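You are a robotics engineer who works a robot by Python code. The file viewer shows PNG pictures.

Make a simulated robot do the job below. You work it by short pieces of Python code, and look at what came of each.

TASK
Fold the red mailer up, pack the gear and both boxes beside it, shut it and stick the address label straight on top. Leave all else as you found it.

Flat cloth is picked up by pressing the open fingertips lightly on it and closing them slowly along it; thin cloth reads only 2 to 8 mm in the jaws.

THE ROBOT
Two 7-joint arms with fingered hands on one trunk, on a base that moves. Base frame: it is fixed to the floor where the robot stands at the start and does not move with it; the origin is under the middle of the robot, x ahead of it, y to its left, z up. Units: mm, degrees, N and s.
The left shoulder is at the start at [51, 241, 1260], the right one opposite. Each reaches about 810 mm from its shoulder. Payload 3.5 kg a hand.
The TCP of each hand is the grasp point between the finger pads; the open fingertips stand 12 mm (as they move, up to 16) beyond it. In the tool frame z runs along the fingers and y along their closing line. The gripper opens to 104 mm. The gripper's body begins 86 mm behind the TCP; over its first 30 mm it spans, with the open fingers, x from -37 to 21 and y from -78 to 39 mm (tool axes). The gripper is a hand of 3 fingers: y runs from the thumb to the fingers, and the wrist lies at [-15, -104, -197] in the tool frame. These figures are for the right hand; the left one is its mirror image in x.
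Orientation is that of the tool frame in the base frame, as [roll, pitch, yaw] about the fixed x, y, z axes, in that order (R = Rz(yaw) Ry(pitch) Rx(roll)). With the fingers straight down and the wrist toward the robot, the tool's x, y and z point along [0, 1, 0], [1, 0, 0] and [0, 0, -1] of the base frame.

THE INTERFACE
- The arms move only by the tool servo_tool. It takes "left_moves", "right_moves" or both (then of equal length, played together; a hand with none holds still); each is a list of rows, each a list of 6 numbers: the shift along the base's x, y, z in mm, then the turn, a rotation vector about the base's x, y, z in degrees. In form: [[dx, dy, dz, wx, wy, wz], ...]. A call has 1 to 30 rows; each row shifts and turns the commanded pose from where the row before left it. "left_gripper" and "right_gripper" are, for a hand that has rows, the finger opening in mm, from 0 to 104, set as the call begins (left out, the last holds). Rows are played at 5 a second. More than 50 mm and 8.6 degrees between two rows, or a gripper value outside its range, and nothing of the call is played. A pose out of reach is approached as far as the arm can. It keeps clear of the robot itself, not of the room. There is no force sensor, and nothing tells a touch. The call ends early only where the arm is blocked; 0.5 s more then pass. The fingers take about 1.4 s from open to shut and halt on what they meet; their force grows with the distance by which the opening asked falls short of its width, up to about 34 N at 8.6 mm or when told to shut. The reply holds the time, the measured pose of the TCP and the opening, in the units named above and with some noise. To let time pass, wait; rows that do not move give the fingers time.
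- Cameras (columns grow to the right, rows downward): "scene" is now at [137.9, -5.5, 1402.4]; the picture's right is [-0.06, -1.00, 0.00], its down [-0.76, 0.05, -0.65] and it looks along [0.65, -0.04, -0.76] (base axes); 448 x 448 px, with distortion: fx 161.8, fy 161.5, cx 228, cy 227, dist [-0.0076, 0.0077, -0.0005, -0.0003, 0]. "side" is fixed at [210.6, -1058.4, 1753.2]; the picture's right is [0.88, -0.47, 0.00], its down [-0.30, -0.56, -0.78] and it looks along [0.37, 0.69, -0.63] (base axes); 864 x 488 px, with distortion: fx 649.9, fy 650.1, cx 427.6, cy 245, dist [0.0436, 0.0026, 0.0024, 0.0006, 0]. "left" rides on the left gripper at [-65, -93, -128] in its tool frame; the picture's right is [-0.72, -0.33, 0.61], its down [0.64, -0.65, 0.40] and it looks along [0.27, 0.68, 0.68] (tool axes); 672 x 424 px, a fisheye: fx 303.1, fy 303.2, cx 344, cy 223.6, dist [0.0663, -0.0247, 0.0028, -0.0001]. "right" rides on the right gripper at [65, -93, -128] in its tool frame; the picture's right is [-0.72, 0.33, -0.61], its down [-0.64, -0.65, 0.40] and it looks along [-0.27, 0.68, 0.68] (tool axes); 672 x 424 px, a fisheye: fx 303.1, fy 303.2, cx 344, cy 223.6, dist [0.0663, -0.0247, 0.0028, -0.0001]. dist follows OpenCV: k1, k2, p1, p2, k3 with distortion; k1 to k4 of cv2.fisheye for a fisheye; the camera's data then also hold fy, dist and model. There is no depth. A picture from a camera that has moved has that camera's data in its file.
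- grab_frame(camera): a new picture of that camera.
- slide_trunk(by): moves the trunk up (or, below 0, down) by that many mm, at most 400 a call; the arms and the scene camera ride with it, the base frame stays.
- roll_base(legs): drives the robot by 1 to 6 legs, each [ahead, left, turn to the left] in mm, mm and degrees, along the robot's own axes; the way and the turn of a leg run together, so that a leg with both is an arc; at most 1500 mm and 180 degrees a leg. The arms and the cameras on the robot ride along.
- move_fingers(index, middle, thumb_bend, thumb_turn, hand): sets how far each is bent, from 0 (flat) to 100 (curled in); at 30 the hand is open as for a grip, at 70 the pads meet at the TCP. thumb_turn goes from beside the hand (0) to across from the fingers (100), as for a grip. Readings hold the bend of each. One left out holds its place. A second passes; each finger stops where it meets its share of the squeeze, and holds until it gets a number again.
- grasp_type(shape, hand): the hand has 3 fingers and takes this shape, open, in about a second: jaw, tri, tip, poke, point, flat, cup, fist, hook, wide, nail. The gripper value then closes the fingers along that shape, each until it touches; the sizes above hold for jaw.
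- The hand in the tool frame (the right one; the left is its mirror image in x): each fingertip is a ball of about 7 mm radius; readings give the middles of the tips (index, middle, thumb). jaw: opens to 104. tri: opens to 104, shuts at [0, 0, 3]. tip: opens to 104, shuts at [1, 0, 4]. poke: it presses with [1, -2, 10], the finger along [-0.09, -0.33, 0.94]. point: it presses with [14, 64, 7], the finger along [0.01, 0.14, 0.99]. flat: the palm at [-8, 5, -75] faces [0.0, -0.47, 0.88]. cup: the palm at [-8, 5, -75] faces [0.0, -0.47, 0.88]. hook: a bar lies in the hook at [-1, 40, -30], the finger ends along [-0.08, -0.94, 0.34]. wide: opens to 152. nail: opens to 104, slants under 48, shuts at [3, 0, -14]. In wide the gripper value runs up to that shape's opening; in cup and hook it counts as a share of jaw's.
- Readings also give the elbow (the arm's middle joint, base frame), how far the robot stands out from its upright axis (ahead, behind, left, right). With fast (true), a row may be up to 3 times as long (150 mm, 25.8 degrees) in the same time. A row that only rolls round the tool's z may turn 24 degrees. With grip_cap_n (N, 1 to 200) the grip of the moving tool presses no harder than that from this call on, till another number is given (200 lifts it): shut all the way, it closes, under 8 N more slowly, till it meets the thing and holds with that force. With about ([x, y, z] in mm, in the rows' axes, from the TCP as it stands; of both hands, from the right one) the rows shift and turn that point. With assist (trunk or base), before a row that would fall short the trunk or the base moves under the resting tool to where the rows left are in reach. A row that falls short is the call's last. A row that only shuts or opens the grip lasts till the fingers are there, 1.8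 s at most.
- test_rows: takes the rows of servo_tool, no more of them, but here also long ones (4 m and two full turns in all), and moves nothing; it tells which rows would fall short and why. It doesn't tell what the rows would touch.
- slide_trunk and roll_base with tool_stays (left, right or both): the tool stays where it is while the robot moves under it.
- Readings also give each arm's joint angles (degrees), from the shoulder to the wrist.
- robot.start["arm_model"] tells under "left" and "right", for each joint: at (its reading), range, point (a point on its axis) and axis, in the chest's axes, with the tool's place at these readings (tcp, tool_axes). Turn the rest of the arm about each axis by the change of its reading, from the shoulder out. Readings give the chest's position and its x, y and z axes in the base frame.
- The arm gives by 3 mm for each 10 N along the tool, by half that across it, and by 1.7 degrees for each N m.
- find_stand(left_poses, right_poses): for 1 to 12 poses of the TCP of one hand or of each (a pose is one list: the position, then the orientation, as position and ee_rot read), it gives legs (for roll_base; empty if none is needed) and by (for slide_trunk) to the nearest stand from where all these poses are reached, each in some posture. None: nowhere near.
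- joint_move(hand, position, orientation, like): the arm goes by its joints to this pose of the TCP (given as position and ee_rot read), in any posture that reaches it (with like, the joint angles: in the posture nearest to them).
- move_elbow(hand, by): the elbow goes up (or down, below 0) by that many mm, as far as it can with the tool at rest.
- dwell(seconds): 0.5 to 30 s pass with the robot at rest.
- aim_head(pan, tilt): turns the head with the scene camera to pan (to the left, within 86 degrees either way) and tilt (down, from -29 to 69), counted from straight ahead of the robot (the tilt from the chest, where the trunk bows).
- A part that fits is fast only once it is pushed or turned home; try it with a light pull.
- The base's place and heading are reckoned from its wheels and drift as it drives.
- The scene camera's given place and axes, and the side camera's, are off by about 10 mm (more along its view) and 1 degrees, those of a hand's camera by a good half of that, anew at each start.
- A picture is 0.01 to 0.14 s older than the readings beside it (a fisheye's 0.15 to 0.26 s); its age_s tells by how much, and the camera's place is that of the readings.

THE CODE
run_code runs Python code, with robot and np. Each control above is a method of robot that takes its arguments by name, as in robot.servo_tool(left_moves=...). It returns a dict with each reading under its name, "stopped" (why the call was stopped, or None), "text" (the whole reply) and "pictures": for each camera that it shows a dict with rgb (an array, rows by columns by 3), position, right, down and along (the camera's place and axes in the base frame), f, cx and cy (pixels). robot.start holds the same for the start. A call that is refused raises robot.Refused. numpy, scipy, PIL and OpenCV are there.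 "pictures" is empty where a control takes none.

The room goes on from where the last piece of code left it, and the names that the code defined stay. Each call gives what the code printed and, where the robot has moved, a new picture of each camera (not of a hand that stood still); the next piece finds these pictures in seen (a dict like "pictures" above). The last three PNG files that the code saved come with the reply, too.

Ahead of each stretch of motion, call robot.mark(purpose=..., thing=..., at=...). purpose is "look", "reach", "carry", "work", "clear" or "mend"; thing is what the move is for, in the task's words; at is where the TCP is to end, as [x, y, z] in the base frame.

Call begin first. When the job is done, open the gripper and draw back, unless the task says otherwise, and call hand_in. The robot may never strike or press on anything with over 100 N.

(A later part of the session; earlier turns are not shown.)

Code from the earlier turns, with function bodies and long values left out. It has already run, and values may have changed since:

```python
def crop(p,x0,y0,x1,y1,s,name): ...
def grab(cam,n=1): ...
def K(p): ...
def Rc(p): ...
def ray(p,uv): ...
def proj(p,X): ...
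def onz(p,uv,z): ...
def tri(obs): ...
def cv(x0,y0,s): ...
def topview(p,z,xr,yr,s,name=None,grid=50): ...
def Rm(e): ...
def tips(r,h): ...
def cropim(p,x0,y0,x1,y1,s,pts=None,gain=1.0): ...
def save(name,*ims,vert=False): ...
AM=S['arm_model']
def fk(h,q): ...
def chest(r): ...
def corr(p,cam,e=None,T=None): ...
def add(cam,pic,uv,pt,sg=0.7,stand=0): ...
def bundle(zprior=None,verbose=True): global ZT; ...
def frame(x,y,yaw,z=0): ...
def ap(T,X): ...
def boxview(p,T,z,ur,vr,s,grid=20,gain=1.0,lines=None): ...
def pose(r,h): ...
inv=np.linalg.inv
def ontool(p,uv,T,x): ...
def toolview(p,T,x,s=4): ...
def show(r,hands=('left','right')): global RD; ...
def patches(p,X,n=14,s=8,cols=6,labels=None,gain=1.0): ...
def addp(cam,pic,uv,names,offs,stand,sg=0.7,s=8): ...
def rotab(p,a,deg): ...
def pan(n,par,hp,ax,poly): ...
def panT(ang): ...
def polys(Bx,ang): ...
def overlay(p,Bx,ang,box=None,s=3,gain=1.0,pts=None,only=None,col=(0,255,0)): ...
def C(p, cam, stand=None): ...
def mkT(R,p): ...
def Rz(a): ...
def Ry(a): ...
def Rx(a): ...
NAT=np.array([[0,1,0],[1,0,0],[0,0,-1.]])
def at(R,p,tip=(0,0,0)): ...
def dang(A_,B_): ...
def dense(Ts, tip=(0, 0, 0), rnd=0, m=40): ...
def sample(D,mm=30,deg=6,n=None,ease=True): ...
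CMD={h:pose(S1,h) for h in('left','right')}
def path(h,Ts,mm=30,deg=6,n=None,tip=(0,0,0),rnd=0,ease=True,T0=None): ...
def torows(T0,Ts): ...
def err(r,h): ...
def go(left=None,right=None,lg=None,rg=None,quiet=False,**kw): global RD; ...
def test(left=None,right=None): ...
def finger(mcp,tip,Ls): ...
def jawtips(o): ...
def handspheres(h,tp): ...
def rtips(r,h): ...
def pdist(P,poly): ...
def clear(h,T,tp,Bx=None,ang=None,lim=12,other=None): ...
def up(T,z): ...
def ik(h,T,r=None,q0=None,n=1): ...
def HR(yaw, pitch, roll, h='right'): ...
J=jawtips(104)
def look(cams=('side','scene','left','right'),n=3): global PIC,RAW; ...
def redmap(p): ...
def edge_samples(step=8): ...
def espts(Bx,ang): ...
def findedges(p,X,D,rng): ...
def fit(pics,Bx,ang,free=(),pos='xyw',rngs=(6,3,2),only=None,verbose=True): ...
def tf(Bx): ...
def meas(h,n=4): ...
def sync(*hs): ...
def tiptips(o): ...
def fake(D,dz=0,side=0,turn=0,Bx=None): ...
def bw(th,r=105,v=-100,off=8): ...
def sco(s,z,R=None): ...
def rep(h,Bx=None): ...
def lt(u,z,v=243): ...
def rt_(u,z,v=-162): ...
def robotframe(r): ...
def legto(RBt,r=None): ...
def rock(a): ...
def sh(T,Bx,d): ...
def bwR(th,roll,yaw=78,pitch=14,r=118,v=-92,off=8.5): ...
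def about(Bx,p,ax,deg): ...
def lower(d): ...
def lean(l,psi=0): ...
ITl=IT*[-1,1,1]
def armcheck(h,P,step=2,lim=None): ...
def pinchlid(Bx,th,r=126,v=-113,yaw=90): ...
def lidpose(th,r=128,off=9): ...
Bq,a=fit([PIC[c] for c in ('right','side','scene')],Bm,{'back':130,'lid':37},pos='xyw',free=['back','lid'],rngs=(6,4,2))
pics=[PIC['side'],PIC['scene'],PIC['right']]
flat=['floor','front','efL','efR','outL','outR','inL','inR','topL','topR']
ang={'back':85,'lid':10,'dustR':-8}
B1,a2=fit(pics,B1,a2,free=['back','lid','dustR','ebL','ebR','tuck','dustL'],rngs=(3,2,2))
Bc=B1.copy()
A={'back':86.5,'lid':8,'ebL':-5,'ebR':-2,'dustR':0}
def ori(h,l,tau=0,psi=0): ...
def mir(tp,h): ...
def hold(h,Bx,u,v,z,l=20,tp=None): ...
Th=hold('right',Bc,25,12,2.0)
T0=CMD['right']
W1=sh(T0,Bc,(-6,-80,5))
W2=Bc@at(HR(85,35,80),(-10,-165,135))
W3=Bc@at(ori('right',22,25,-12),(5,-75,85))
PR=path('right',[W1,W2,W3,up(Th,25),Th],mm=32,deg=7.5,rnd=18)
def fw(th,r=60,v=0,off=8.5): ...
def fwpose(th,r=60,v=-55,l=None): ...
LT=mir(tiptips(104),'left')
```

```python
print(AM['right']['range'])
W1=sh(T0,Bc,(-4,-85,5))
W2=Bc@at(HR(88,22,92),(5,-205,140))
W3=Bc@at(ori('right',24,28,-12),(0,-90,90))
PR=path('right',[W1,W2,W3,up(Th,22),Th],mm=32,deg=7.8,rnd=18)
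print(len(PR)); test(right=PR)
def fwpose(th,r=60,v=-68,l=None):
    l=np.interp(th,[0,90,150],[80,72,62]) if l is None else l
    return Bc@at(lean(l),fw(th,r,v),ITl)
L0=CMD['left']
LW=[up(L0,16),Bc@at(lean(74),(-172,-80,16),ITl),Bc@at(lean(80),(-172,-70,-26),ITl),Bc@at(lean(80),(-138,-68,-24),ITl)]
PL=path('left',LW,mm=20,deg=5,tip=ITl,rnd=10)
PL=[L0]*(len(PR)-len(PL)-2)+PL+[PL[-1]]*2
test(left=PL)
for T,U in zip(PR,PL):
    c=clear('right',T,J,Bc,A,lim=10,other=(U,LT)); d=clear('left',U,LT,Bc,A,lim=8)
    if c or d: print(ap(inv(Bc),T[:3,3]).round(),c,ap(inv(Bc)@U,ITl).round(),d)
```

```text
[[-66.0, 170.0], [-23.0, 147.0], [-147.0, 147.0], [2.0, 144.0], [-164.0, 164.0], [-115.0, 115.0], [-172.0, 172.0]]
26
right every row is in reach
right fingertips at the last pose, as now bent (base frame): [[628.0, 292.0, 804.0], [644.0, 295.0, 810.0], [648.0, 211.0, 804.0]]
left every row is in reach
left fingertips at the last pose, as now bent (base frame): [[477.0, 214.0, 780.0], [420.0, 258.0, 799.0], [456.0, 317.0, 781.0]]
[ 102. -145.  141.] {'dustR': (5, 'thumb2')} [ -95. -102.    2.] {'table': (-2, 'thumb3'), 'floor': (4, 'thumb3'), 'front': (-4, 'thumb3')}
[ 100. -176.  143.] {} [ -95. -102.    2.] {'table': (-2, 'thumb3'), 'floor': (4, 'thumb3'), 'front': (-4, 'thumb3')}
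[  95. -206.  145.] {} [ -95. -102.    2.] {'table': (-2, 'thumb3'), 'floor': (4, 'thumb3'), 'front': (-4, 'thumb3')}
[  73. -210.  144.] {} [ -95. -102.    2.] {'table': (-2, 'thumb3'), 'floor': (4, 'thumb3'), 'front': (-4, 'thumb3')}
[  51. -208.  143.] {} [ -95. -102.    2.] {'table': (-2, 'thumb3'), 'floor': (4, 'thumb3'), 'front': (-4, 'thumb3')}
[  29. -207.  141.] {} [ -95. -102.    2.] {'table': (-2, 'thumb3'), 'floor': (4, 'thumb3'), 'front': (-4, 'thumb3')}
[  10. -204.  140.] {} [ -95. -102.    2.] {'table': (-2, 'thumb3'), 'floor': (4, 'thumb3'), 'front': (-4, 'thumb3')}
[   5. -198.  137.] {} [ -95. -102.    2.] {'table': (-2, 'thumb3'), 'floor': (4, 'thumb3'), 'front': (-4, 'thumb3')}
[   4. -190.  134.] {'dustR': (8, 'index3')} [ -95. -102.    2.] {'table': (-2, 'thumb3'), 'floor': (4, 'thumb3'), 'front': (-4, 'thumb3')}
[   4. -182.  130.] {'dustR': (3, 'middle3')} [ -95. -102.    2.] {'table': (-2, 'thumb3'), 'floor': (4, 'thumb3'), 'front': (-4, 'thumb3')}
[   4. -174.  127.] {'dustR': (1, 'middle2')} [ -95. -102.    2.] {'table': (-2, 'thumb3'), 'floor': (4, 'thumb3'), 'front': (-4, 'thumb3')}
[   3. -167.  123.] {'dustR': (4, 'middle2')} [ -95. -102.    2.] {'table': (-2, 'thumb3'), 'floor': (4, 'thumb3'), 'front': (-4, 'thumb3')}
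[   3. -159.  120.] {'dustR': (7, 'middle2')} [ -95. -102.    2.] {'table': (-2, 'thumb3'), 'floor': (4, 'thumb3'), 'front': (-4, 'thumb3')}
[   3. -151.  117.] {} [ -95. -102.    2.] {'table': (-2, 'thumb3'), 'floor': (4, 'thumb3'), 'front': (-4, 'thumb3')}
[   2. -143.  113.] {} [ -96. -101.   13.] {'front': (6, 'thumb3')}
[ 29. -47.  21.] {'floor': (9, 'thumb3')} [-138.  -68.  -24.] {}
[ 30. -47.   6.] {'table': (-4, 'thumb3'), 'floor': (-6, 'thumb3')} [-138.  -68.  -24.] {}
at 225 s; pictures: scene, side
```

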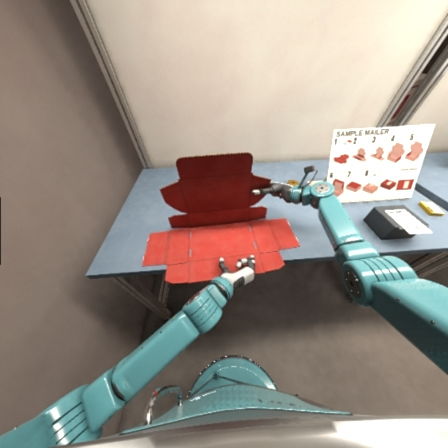

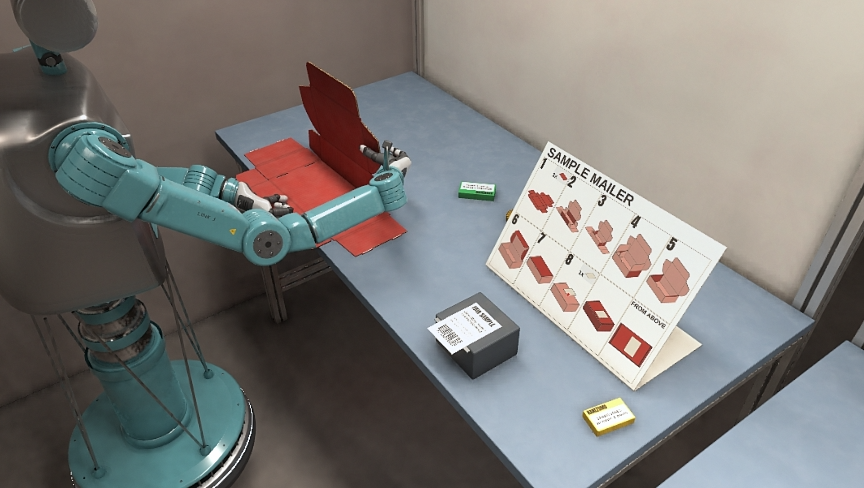

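```python
W0=sh(T0,Bc,(-16,-22,0)); W1=sh(T0,Bc,(-22,-88,3))
W2=Bc@at(HR(88,20,94),(-28,-208,140))
W3=Bc@at(ori('right',24,28,-12),(-12,-95,90))
PR=path('right',[W0,W1,W2,W3,up(Th,22),Th],mm=30,deg=7.8,rnd=16)
PL=path('left',LW,mm=12,deg=5,tip=ITl,rnd=10)
PL=[L0]*2+PL; PL+= [PL[-1]]*(len(PR)-len(PL))
print(len(PR),len(PL))
for T,U in zip(PR,PL):
    c=clear('right',T,J,Bc,A,lim=10,other=(U,LT))
    if c: print(ap(inv(Bc),T[:3,3]).round(),c)
robot.mark(purpose='reach',thing='floor and front wall of the red mailer',at=[float(x) for x in PR[-1][:3,3]])
r=go(left=PL,right=PR,lg=104,rg=104,grip_cap_n=200)
rep('right',Bc);rep('left',Bc)
look(n=3)
pics=[PIC['side'],PIC['scene']]
B2,a2=fit(pics,Bc,A,free=['back','lid'],rngs=(3,2,2)); print(tf(B2))
save('a.png',overlay(PIC['side'],B2,a2,s=4),overlay(PIC['scene'],B2,a2,s=4.5))
save('b.png',PIC['left']['rgb'],PIC['right']['rgb'])
```

```text
26 26
[ 29. -47.  21.] {'floor': (9, 'thumb3')}
[ 30. -47.   6.] {'table': (-4, 'thumb3'), 'floor': (-6, 'thumb3')}
t 232.3 stopped None base [48.6, 226.5, 5.5] chest [108.3, 236.3, 1172.8]
  left [464.8, 260.8, 779.6] [-178.2, -79.8, 7.9] open 96.8 tip bend [31.0, 93.0, 33.0, 97.0] q [-10.4, 5.6, -37.5, 104.8, -54.6, -6.3, -36.5] elb [27.7, 479.6, 879.3]
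  right [642.1, 252.9, 812.1] [178.6, 20.4, -170.1] open 97.5 jaw bend [32.0, 30.0, 34.0, 98.0] q [52.0, 10.0, -37.1, 70.9, 59.5, -69.0, -73.0] elb [377.2, -16.8, 963.9]
  err left [-0.7 -0.2 -1.1] [ 0.3  0.2 -0.1]
  err right [ 2.5 -1.3  2.9] [ 0.1 -0.4  0.2]
  right tips tool [[5.5, 55.0, 3.8], [-12.6, 59.1, 3.6], [-1.0, -58.6, 1.0]] box [[27.7, 6.8, 4.7], [44.5, 10.9, 11.3], [34.1, -106.9, 7.0]]
  left tips tool [[-0.7, 57.3, 3.7], [9.4, -4.7, -47.4], [-0.2, -60.8, 2.1]] box [[-137.8, -67.8, -25.3], [-186.3, -5.9, -5.9], [-139.2, 50.3, -23.8]]
fit {'x': np.float64(-0.8), 'y': np.float64(0.4), 'w': np.float64(0.1), 'back': np.float64(-5.5), 'lid': np.float64(6.2)} sd [0.5 0.6 0.1 1.  1.2] n [246, 241] med 0.6 {'back': np.float64(81.0), 'lid': np.float64(14.2), 'ebL': -5, 'ebR': -2}
(array([632.1, 222.1, 803.2]), array([0.  , 0.  , 3.03]))
at 240 s; pictures: scene, right, left, side, a.png, b.png
```

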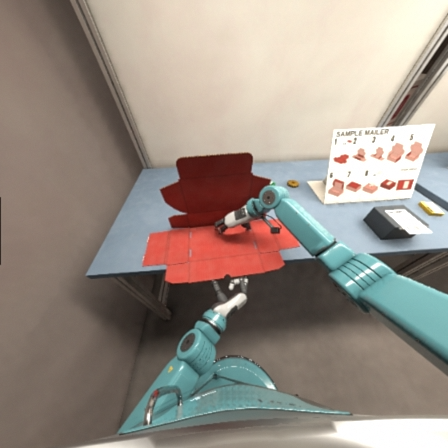

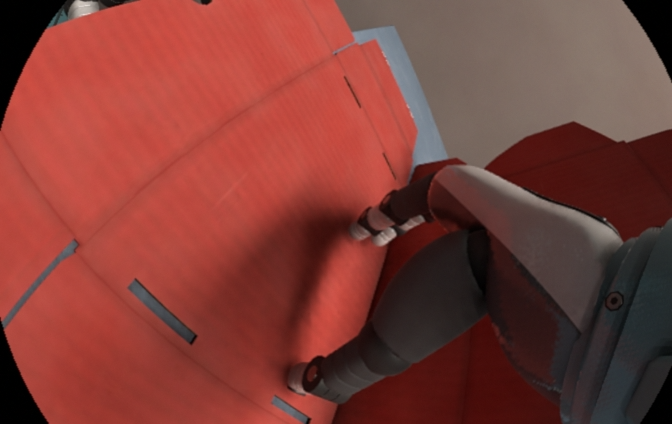

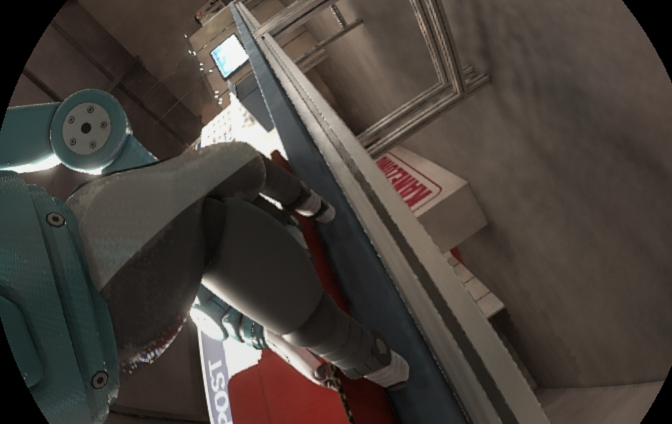

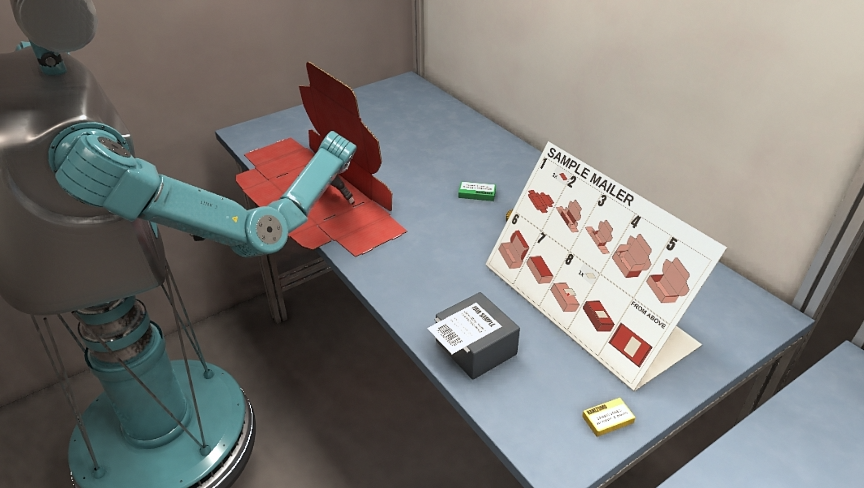

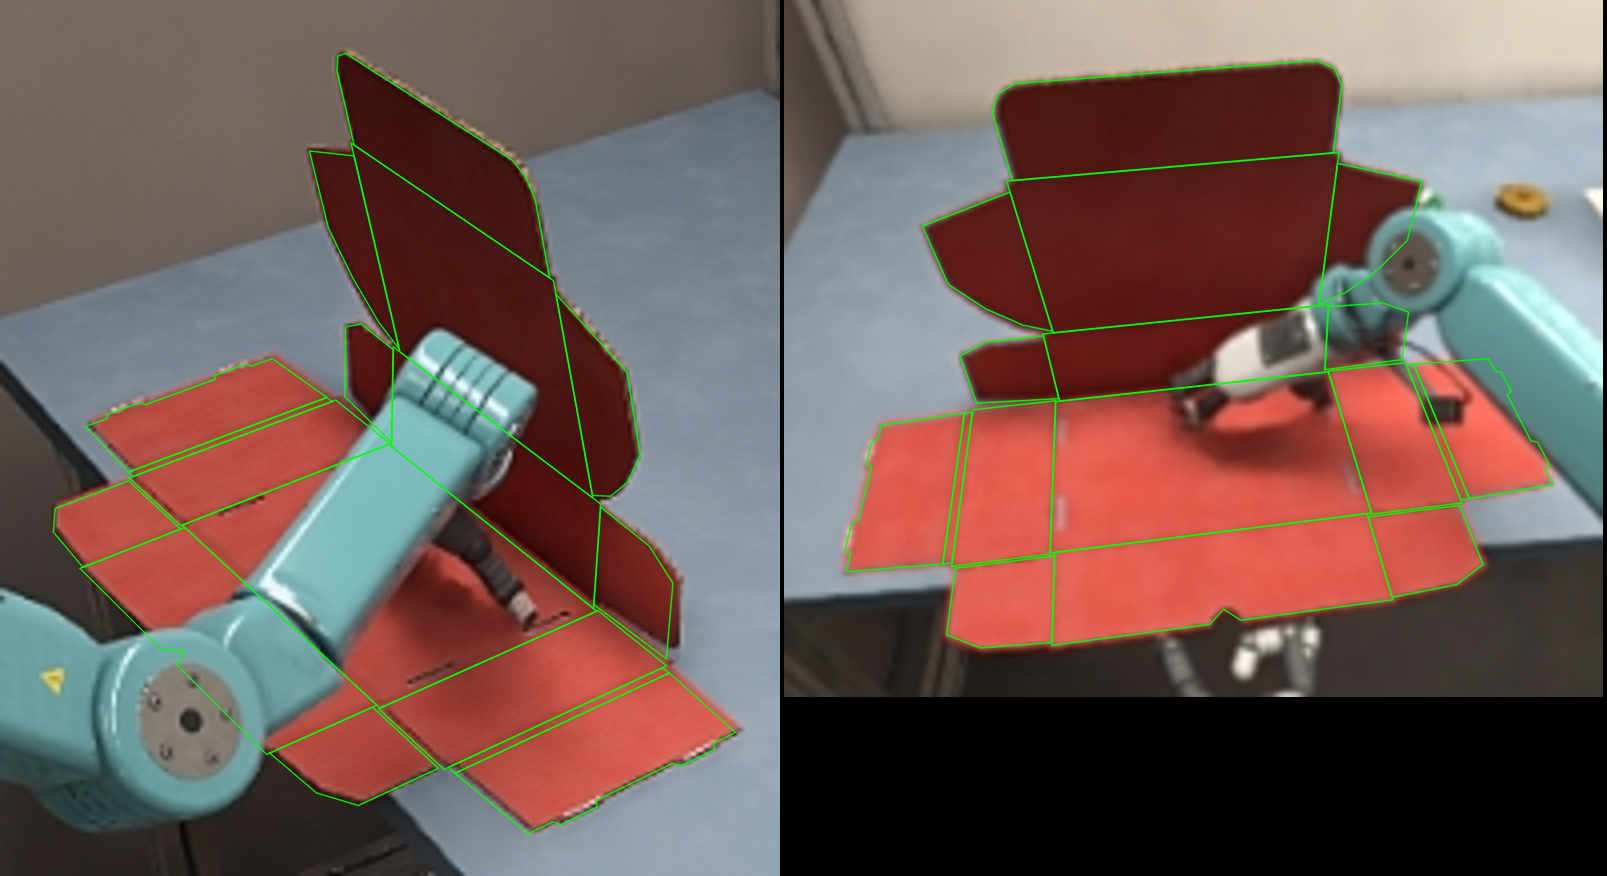

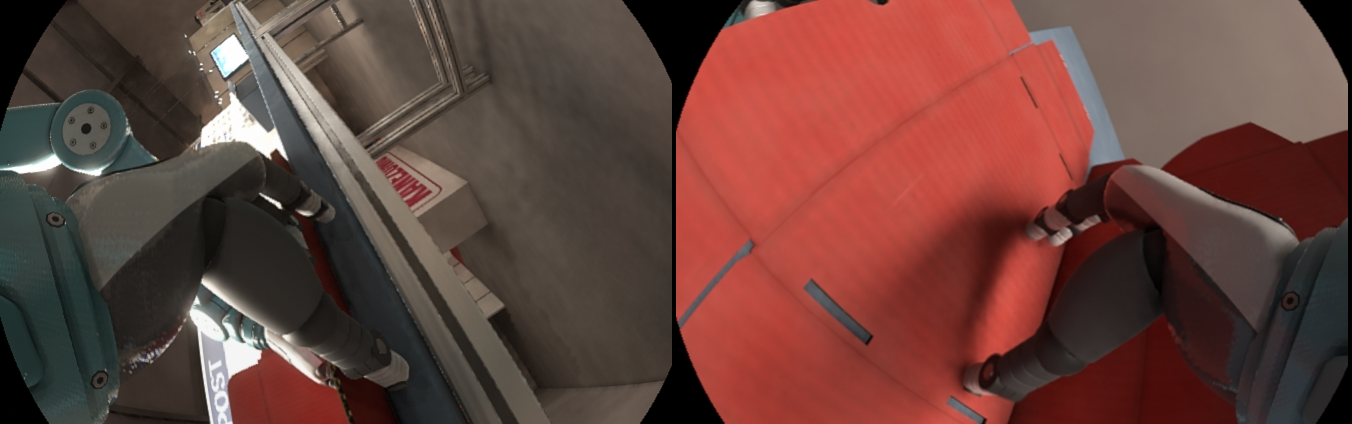

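```python
Bc=Bc@frame(-0.5,0.3,0.05)
PL=path('left',[fwpose(t) for t in (0,10,20,35,50,65,80,95,110,125,138,147)],mm=14,deg=5,tip=ITl)
print(len(PL))
robot.mark(purpose='work',thing='front wall of the red mailer',at=[float(x) for x in PL[-1][:3,3]])
r=go(left=PL)
rep('right',Bc);rep('left',Bc)
look(n=3)
pics=[PIC['side'],PIC['scene']]
B2,a2=fit(pics,Bc,{**A,'front':143},free=['back','lid','front'],rngs=(3,2,2)); print(tf(B2))
save('a.png',overlay(PIC['side'],B2,a2,s=4),overlay(PIC['scene'],B2,a2,s=4.5))
save('b.png',PIC['left']['rgb'],overlay(PIC['right'],B2,a2,box=(0,0,672,424),s=1))
```

```text
14
t 245.0 stopped None base [48.6, 226.5, 5.5] chest [109.6, 235.4, 1172.8]
  left [567.5, 277.3, 848.8] [179.7, -62.8, 9.9] open 100.1 tip bend [30.0, 93.0, 32.0, 100.0] q [25.9, 17.7, -50.3, 111.6, -2.3, -43.6, -44.1] elb [204.9, 557.3, 897.2]
  err left [-2.2 -1.9  4.6] [-0.1 -0.3 -0.2]
  err right [ 2.9 -1.1  6.2] [ 1.1 -0.2 -0.4]
  right tips tool [[7.6, 49.0, 5.0], [-12.6, 59.1, 3.6], [0.8, -59.0, 2.1]] box [[27.6, 0.7, 6.9], [46.0, 10.5, 15.6], [33.1, -107.4, 7.5]]
  left tips tool [[0.5, 57.7, 2.2], [9.4, -4.7, -47.4], [3.3, -57.8, 2.0]] box [[-34.8, -69.6, 45.2], [-74.6, -7.0, 75.6], [-33.3, 45.9, 47.5]]
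fit {'x': np.float64(16.3), 'y': np.float64(1.5), 'w': np.float64(0.2), 'back': np.float64(16.4), 'lid': np.float64(-23.9), 'front': np.float64(-40.8)} sd [0.5 0.9 0.2 1.2 2.3 2.1] n [146, 200] med 0.59 {'back': np.float64(102.9), 'lid': np.float64(-15.9), 'ebL': -5, 'ebR': -2, 'front': np.float64(102.2)}
(array([648.6, 224.3, 803.2]), array([0.  , 0.  , 3.18]))
at 245 s; pictures: scene, right, left, side, a.png, b.png
```

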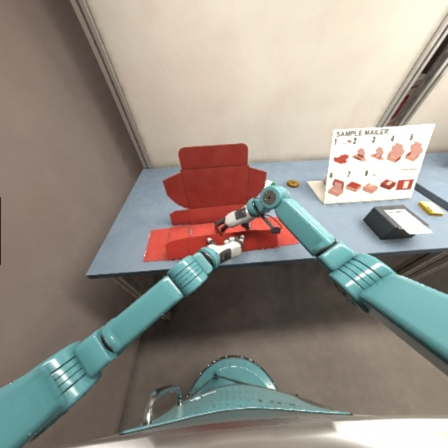

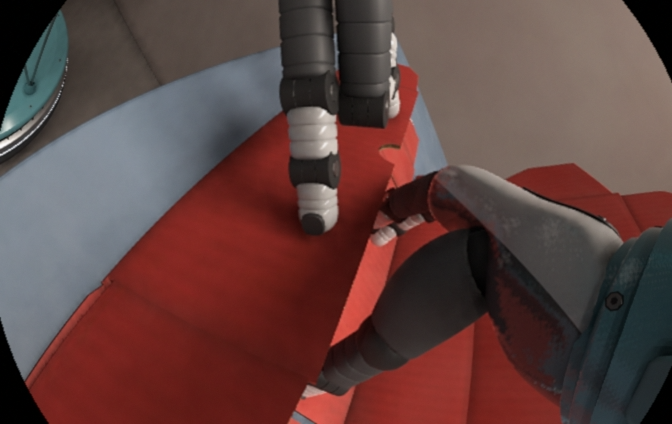

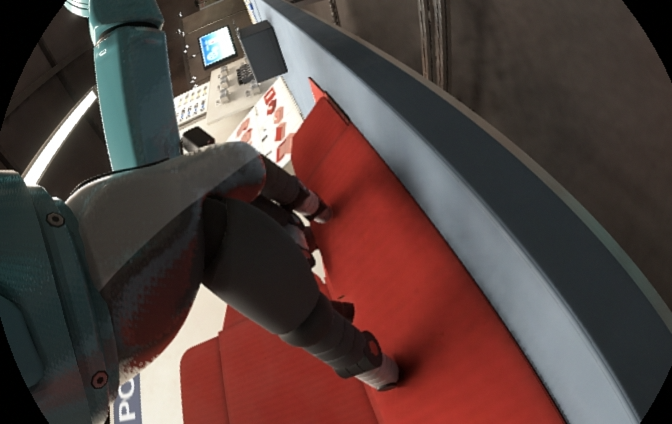

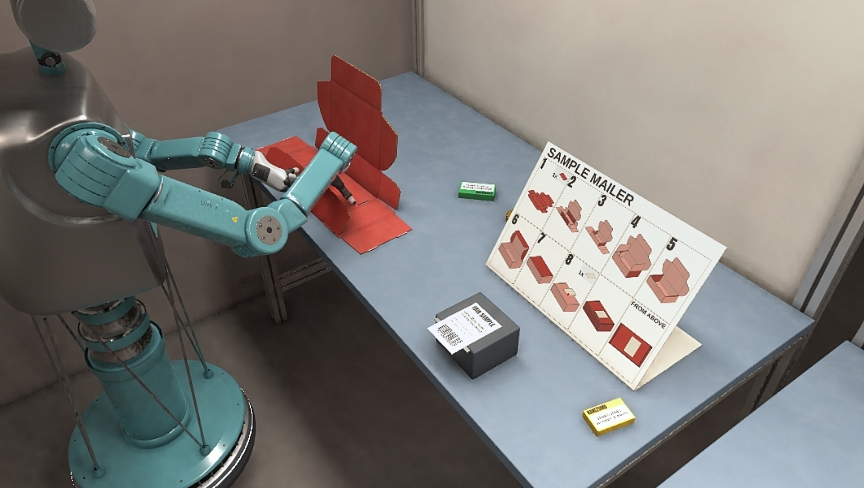

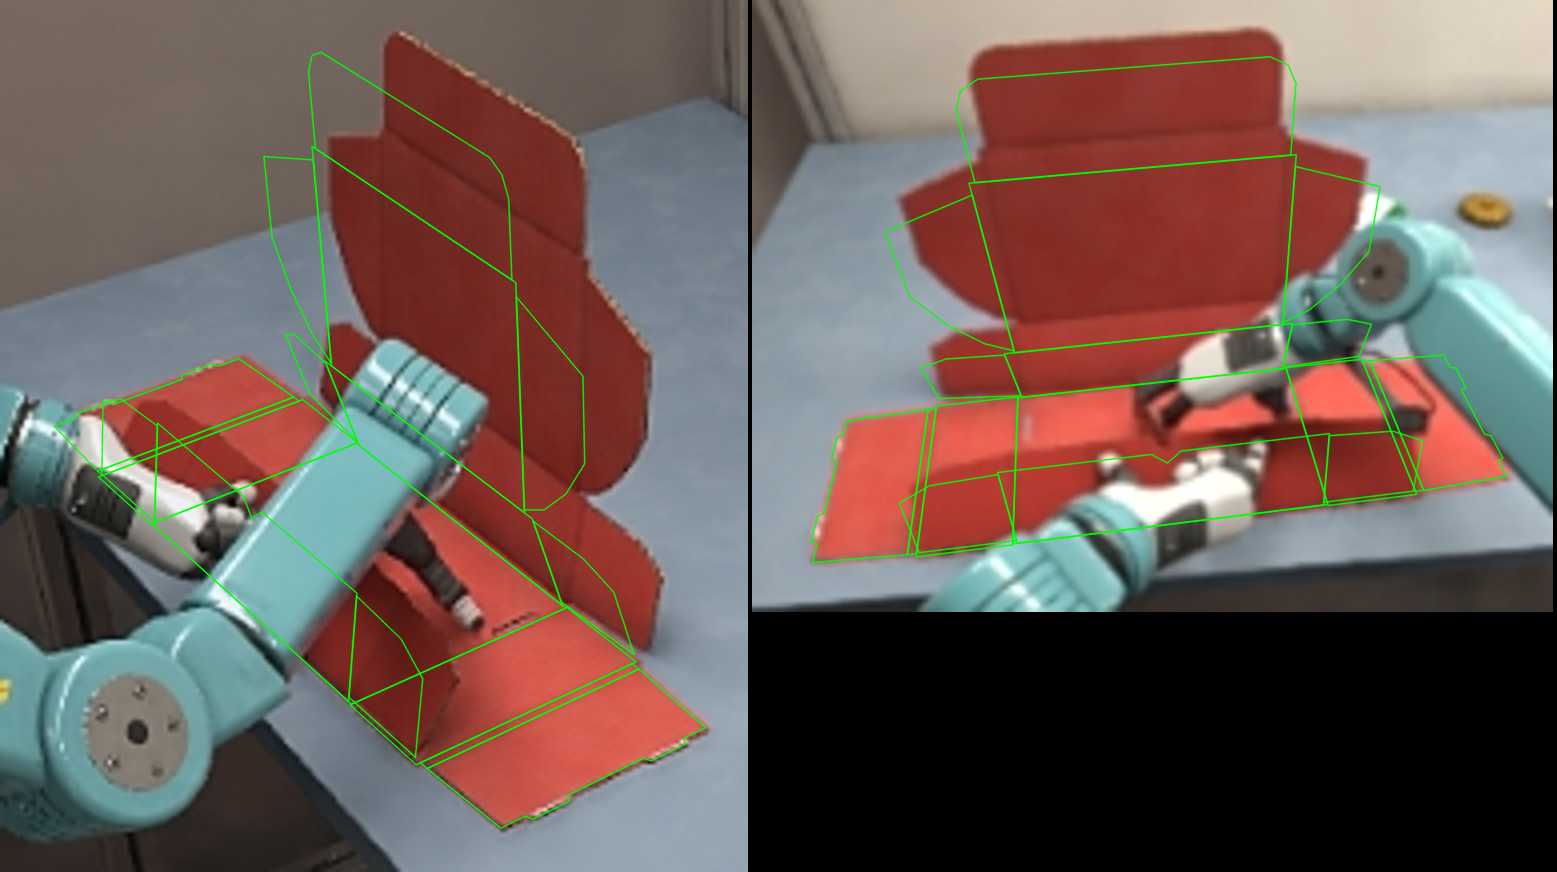

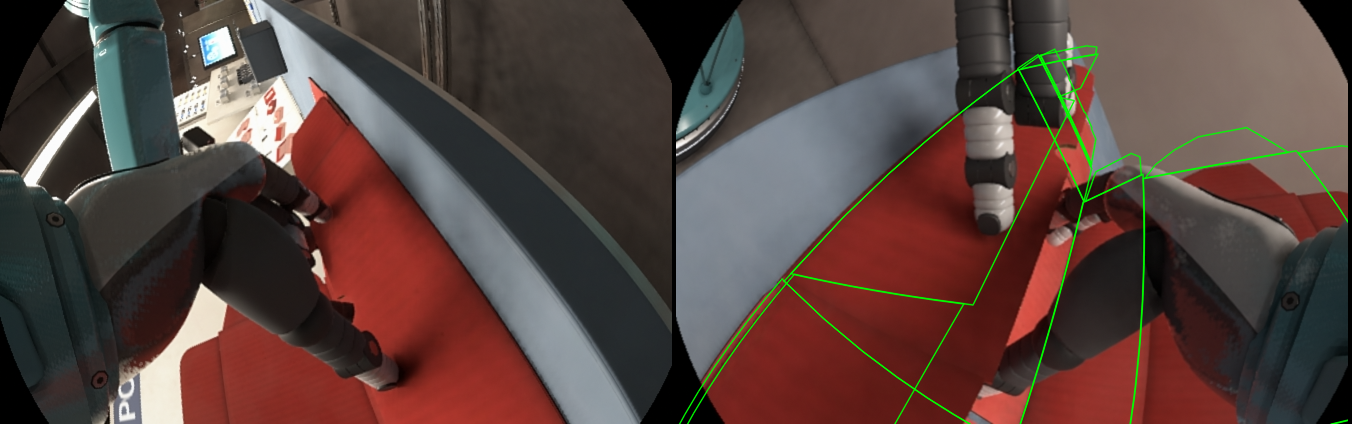

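```python
pics=[PIC['side'],PIC['scene'],PIC['right']]
B3=Bc@frame(18,1,0)
for b0,l0 in((68,10),(75,5)):
    B2,a2=fit(pics,B3,{**A,'front':122,'back':b0,'lid':l0},free=['back','lid','front'],rngs=(5,3,2)); print(tf(B2))
B4,a4=fit(pics,B2,a2,free=['back','lid','front','efR','efL','ebR','ebL'],pos='xyzrpw',rngs=(3,2)); print(tf(B4))
save('a.png',overlay(PIC['side'],B2,a2,s=4),overlay(PIC['scene'],B2,a2,s=4.5))
save('b.png',overlay(PIC['left'],B2,a2,box=(0,0,672,424),s=1.2),overlay(PIC['right'],B2,a2,box=(0,0,672,424),s=1.2))
rep('right',B2);rep('left',B2)
```

```text
fit {'x': np.float64(-2.8), 'y': np.float64(-2.2), 'w': np.float64(0.1), 'back': np.float64(2.9), 'lid': np.float64(2.7), 'front': np.float64(6.2)} sd [0.1 0.7 0.1 0.8 1.1 0.7] n [229, 251, 94] med 0.42 {'back': np.float64(70.9), 'lid': np.float64(12.7), 'ebL': -5, 'ebR': -2, 'front': np.float64(128.2)}
(array([647.7, 221.5, 803.2]), array([0.  , 0.  , 3.14]))
fit {'x': np.float64(-2.8), 'y': np.float64(-2.0), 'w': np.float64(0.2), 'back': np.float64(-3.9), 'lid': np.float64(7.5), 'front': np.float64(6.3)} sd [0.1 0.7 0.1 0.8 1.1 0.7] n [231, 252, 105] med 0.46 {'back': np.float64(71.1), 'lid': np.float64(12.5), 'ebL': -5, 'ebR': -2, 'front': np.float64(128.3)}
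(array([647.7, 221.8, 803.2]), array([0.  , 0.  , 3.16]))
fit {'x': np.float64(0.0), 'y': np.float64(0.7), 'z': np.float64(-0.3), 'r': np.float64(0.2), 'p': np.float64(0.1), 'w': np.float64(0.1), 'back': np.float64(2.1), 'lid': np.float64(-2.7), 'front': np.float64(2.7), 'efR': np.float64(-8.7), 'efL': np.float64(-2.1), 'ebR': np.float64(-6.2), 'ebL': np.float64(-4.8)} sd [0.2 0.6 0.4 0.1 0.2 0.1 0.8 1.1 5.1 1.8 4.6 1.3 1. ] n [232, 253, 110] med 0.37 {'back': np.float64(73.1), 'lid': np.float64(9.8), 'ebL': np.float64(-9.8), 'ebR': np.float64(-8.2), 'front': np.float64(130.9), 'efR': np.float64(-8.7), 'efL': np.float64(-2.1)}
(array([647.6, 222.5, 802.9]), array([0.16, 0.08, 3.21]))
  right tips tool [[7.6, 49.0, 5.0], [-12.6, 59.1, 3.6], [0.8, -59.0, 2.1]] box [[12.4, 1.7, 6.9], [30.8, 11.4, 15.6], [17.6, -106.4, 7.5]]
  left tips tool [[0.5, 57.7, 2.2], [9.4, -4.7, -47.4], [3.3, -57.8, 2.0]] box [[-50.2, -68.5, 45.2], [-89.8, -5.8, 75.6], [-48.4, 47.0, 47.5]]
at 245 s; pictures: a.png, b.png
```

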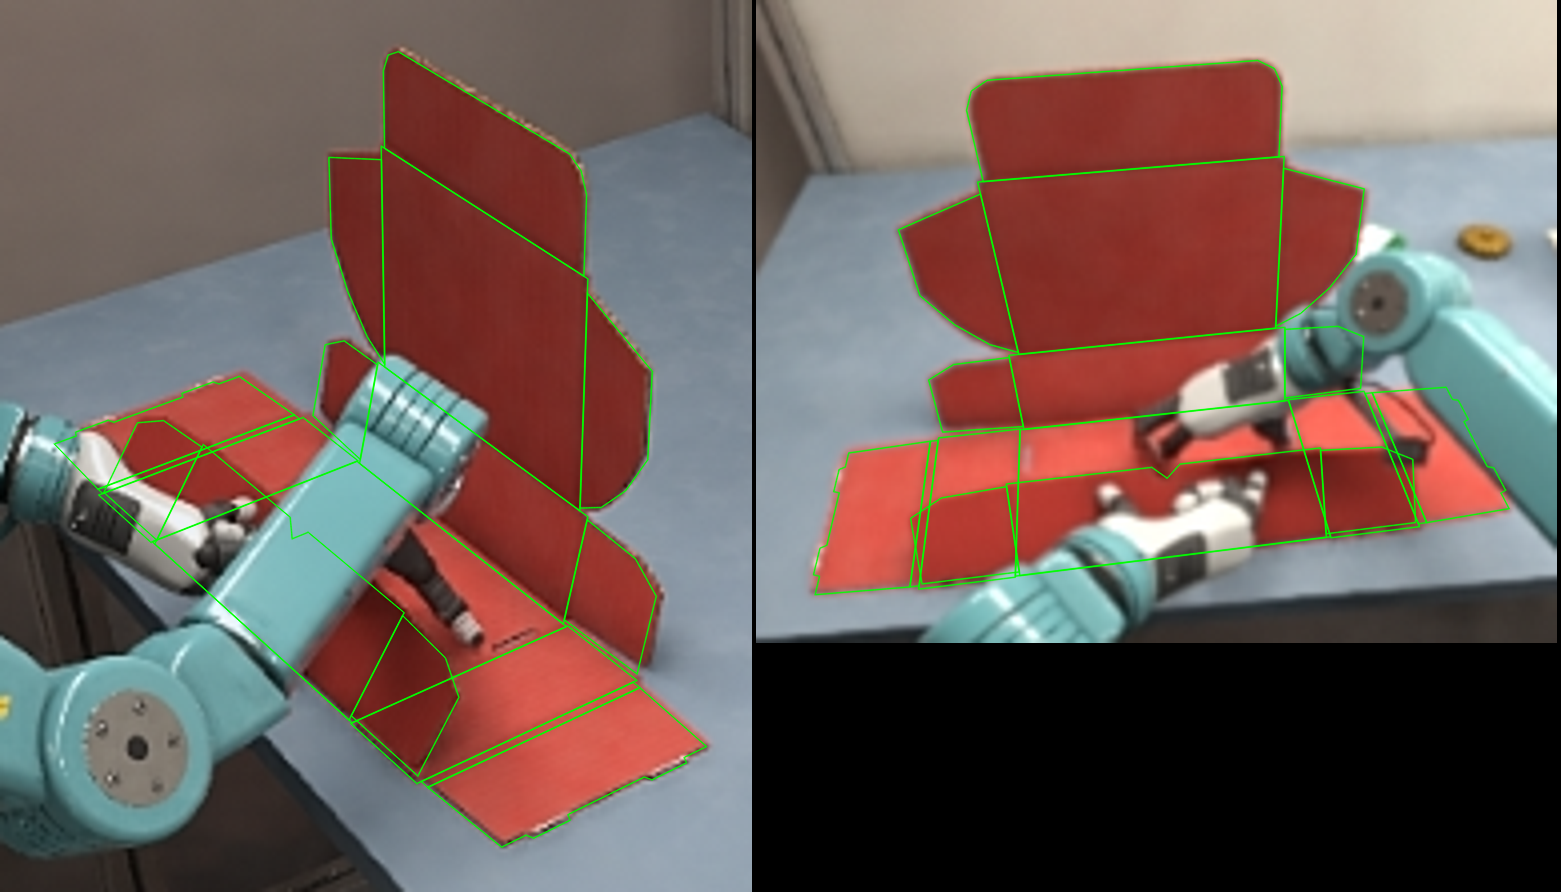

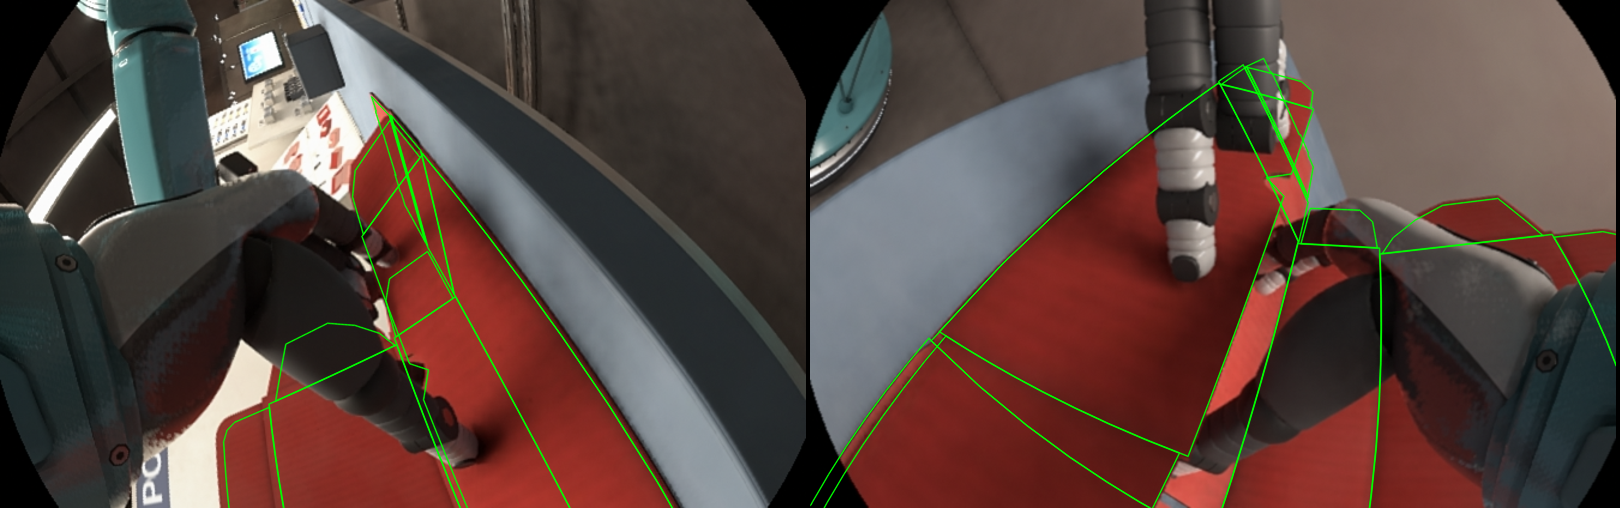

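```python
Bc=B2.copy()
r=robot.dwell(seconds=0.5); show(r)
for h in('left','right'): print(err(r,h)); rep(h,Bc)
print(clear('right',pose(r,'right'),r['right_fingertips'],Bc,a2,lim=40,other=(pose(r,'left'),r['left_fingertips'])))
print(clear('left',pose(r,'left'),mir(r['left_fingertips'],'left'),Bc,a2,lim=30))
look(['side','right','left'],4)
save('a.png',cropim(PIC['side'],240,120,420,260,7,gain=1.3))
save('b.png',cropim(PIC['right'],230,120,480,424,3,gain=1.5),cropim(PIC['left'],250,60,500,424,2.5,gain=1.5))
```

```text
t 245.6 stopped None base [48.6, 226.5, 5.5] chest [109.4, 235.3, 1172.8]
  left [567.4, 277.5, 848.7] [180.0, -62.6, 9.7] open 98.7 tip bend [30.0, 93.0, 34.0, 98.0] q [26.0, 17.7, -50.4, 111.5, -2.3, -43.8, -44.2] elb [204.9, 557.3, 897.2]
  right [640.6, 253.6, 815.1] [177.5, 20.3, -170.5] open 101.0 jaw bend [37.0, 30.0, 30.0, 97.0] q [51.9, 10.1, -36.6, 71.0, 60.2, -69.0, -73.2] elb [375.1, -18.3, 968.0]
(array([-2.3, -1.7,  4.5]), array([ 0. , -0.1, -0.1]))
  left tips tool [[-1.0, 59.3, 2.6], [9.4, -4.7, -47.4], [-0.5, -58.7, 1.4]] box [[-50.5, -69.9, 43.4], [-89.8, -5.7, 75.7], [-50.8, 48.1, 44.4]]
(array([ 1. , -0.6,  5.9]), array([ 1.1, -0.1,  0.1]))
  right tips tool [[5.8, 48.9, 5.2], [-12.6, 59.1, 3.6], [0.2, -59.8, 1.1]] box [[11.9, 2.4, 7.0], [28.5, 12.3, 15.3], [16.5, -106.5, 8.4]]
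{'table': (2, 'index3'), 'floor': (0, 'index3'), 'front': (7, 'index1'), 'efR': (30, 'thumb1'), 'outR': (13, 'thumb3'), 'hand': (17, 'thumb1/index3')}
{'front': (-2, 'thumb3')}
at 246 s; pictures: scene, side, a.png, b.png
```

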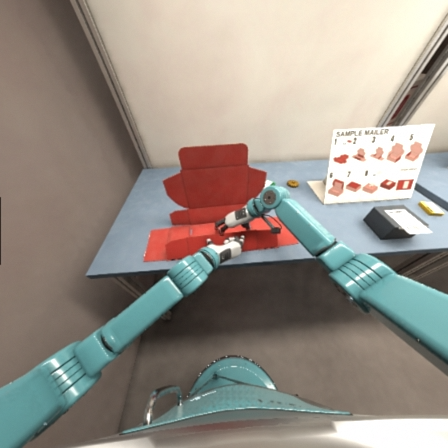

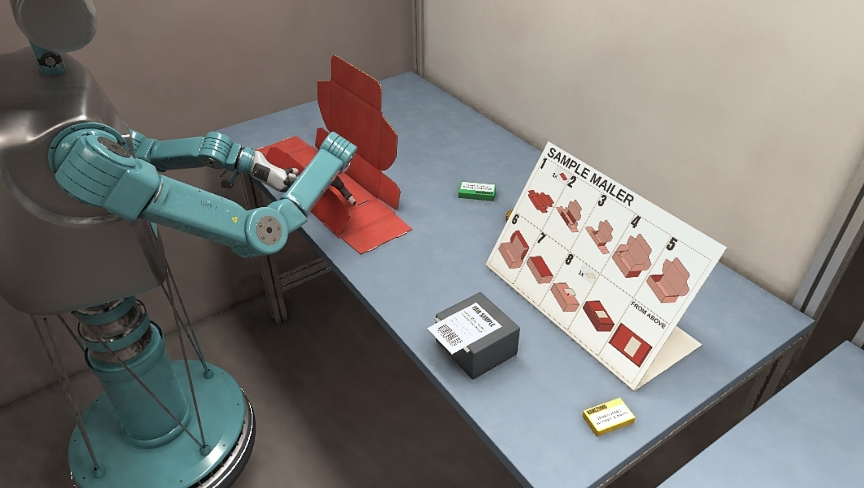

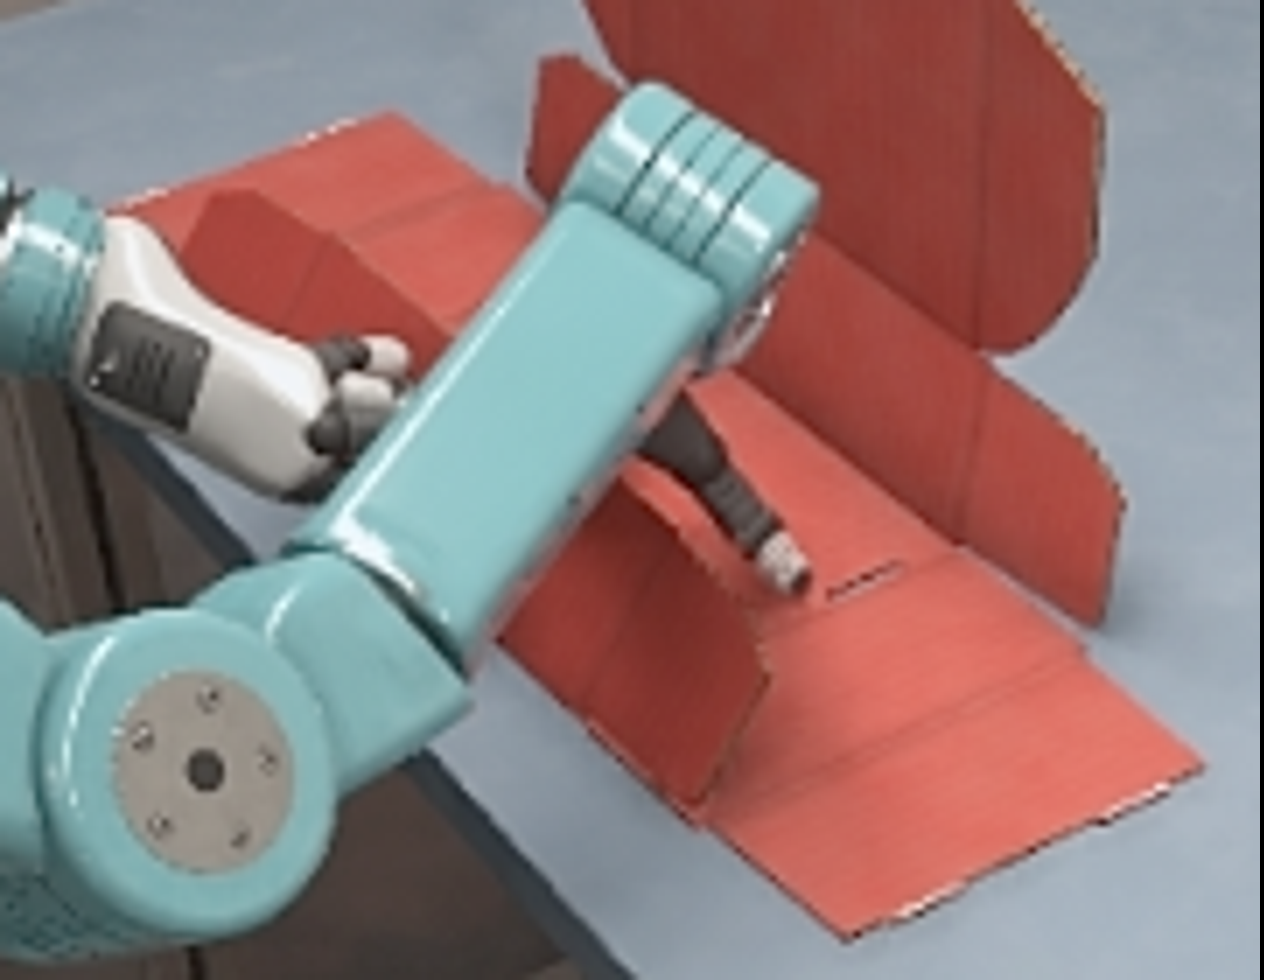

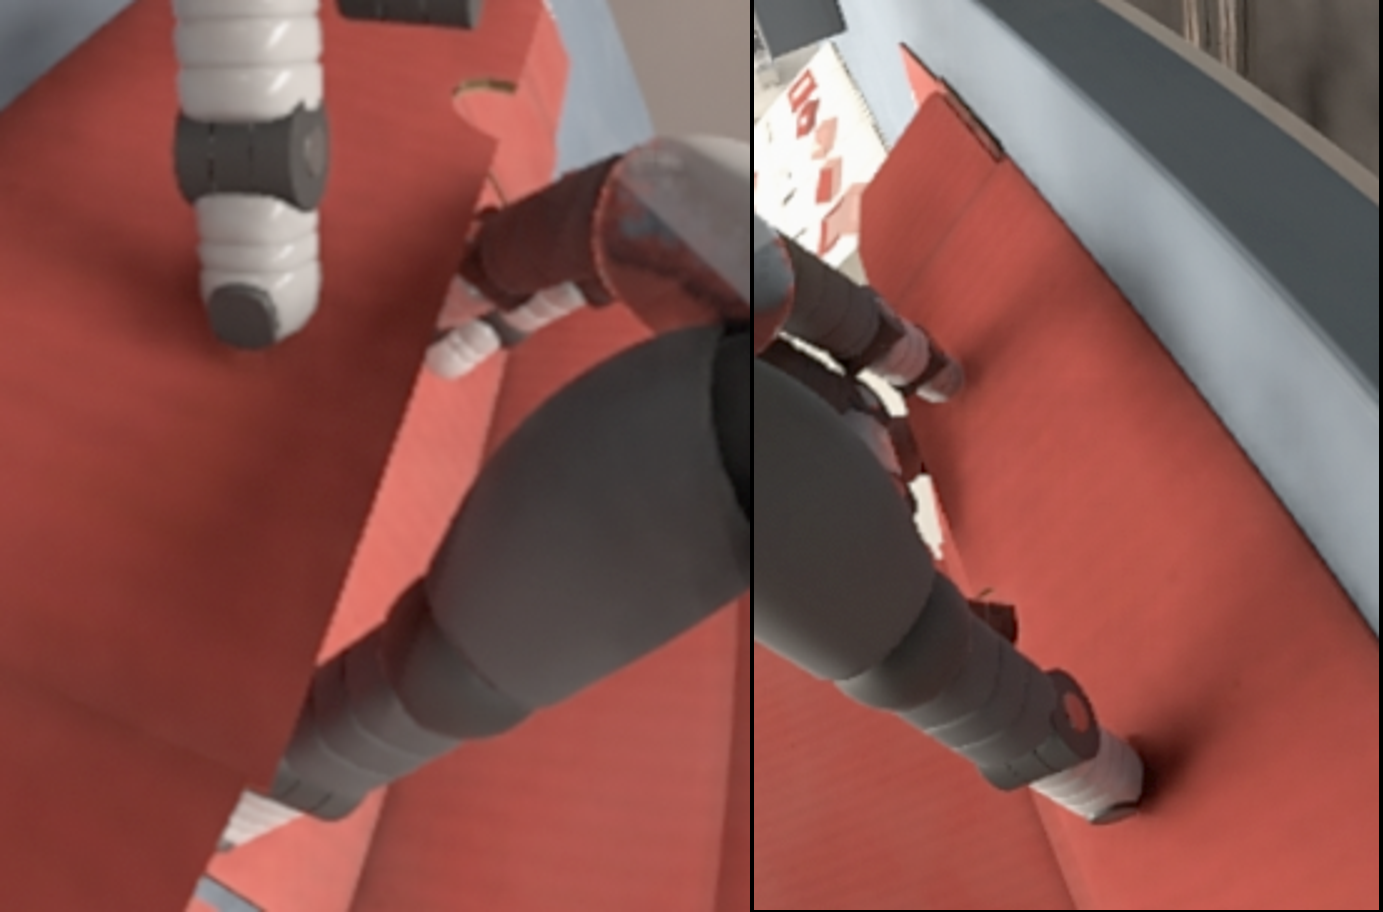

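```python
PL=path('left',[fwpose(136,55,l=63),fwpose(146,56,l=62)],mm=7,deg=5,tip=ITl)
print(len(PL),[ap(inv(Bc)@T,ITl).round(1) for T in [CMD['left']]+PL])
robot.mark(purpose='work',thing='front wall of the red mailer',at=[float(x) for x in PL[-1][:3,3]])
r=go(left=PL)
rep('right',Bc);rep('left',Bc)
look(n=2)
pics=[PIC['side'],PIC['scene'],PIC['right']]
B2,a2=fit(pics,Bc,{**a2,'front':141,'efL':-8,'efR':-8},free=['back','lid','front','efL','efR'],rngs=(4,3,2)); print(tf(B2))
save('a.png',overlay(PIC['side'],B2,a2,s=4),overlay(PIC['scene'],B2,a2,s=4.5))
save('b.png',overlay(PIC['left'],B2,a2,box=(0,0,672,424),s=1.2),overlay(PIC['right'],B2,a2,box=(0,0,672,424),s=1.2))
```

```text
4 [array([-47.7, -66.9,  38.8]), array([-45.9, -67.5,  41.2]), array([-42.4, -68. ,  41.9]), array([-38.3, -68. ,  38.9]), array([-36.3, -68. ,  37.4])]
t 246.9 stopped None base [48.6, 226.6, 5.5] chest [109.2, 235.5, 1172.8]
  left [577.0, 277.8, 846.4] [-179.5, -62.1, 9.1] open 89.2 tip bend [30.0, 93.0, 38.0, 98.0] q [27.7, 17.3, -50.4, 109.4, -0.7, -43.6, -44.3] elb [212.2, 557.3, 897.9]
  err left [-3.9 -2.2  3.6] [ 0.2 -0.1 -0.4]
  err right [ 0.7 -0.3  6.3] [ 0.9 -0.2  0.1]
  right tips tool [[5.5, 49.4, 4.9], [-12.6, 59.1, 3.6], [-0.7, -60.0, 1.2]] box [[11.9, 3.2, 7.7], [28.4, 12.7, 15.5], [17.1, -106.3, 9.2]]
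  left tips tool [[0.4, 58.5, 1.3], [9.4, -4.7, -47.4], [-0.9, -59.5, 0.8]] box [[-41.7, -70.4, 42.7], [-80.0, -7.1, 73.7], [-41.8, 47.6, 42.3]]
fit {'x': np.float64(4.7), 'y': np.float64(0.2), 'w': np.float64(-0.1), 'back': np.float64(1.6), 'lid': np.float64(-1.4), 'front': np.float64(-4.8), 'efL': np.float64(5.0), 'efR': np.float64(-14.1)} sd [0.1 0.6 0.1 0.8 1.1 1.6 1.9 2.3] n [228, 246, 122] med 0.43 {'back': np.float64(72.7), 'lid': np.float64(11.1), 'ebL': -5, 'ebR': -2, 'front': np.float64(136.2), 'efL': np.float64(-3.0), 'efR': np.float64(-22.1)}
(array([652.3, 222.2, 803.2]), array([0.  , 0.  , 3.03]))
at 252 s; pictures: scene, left, side, a.png, b.png
```

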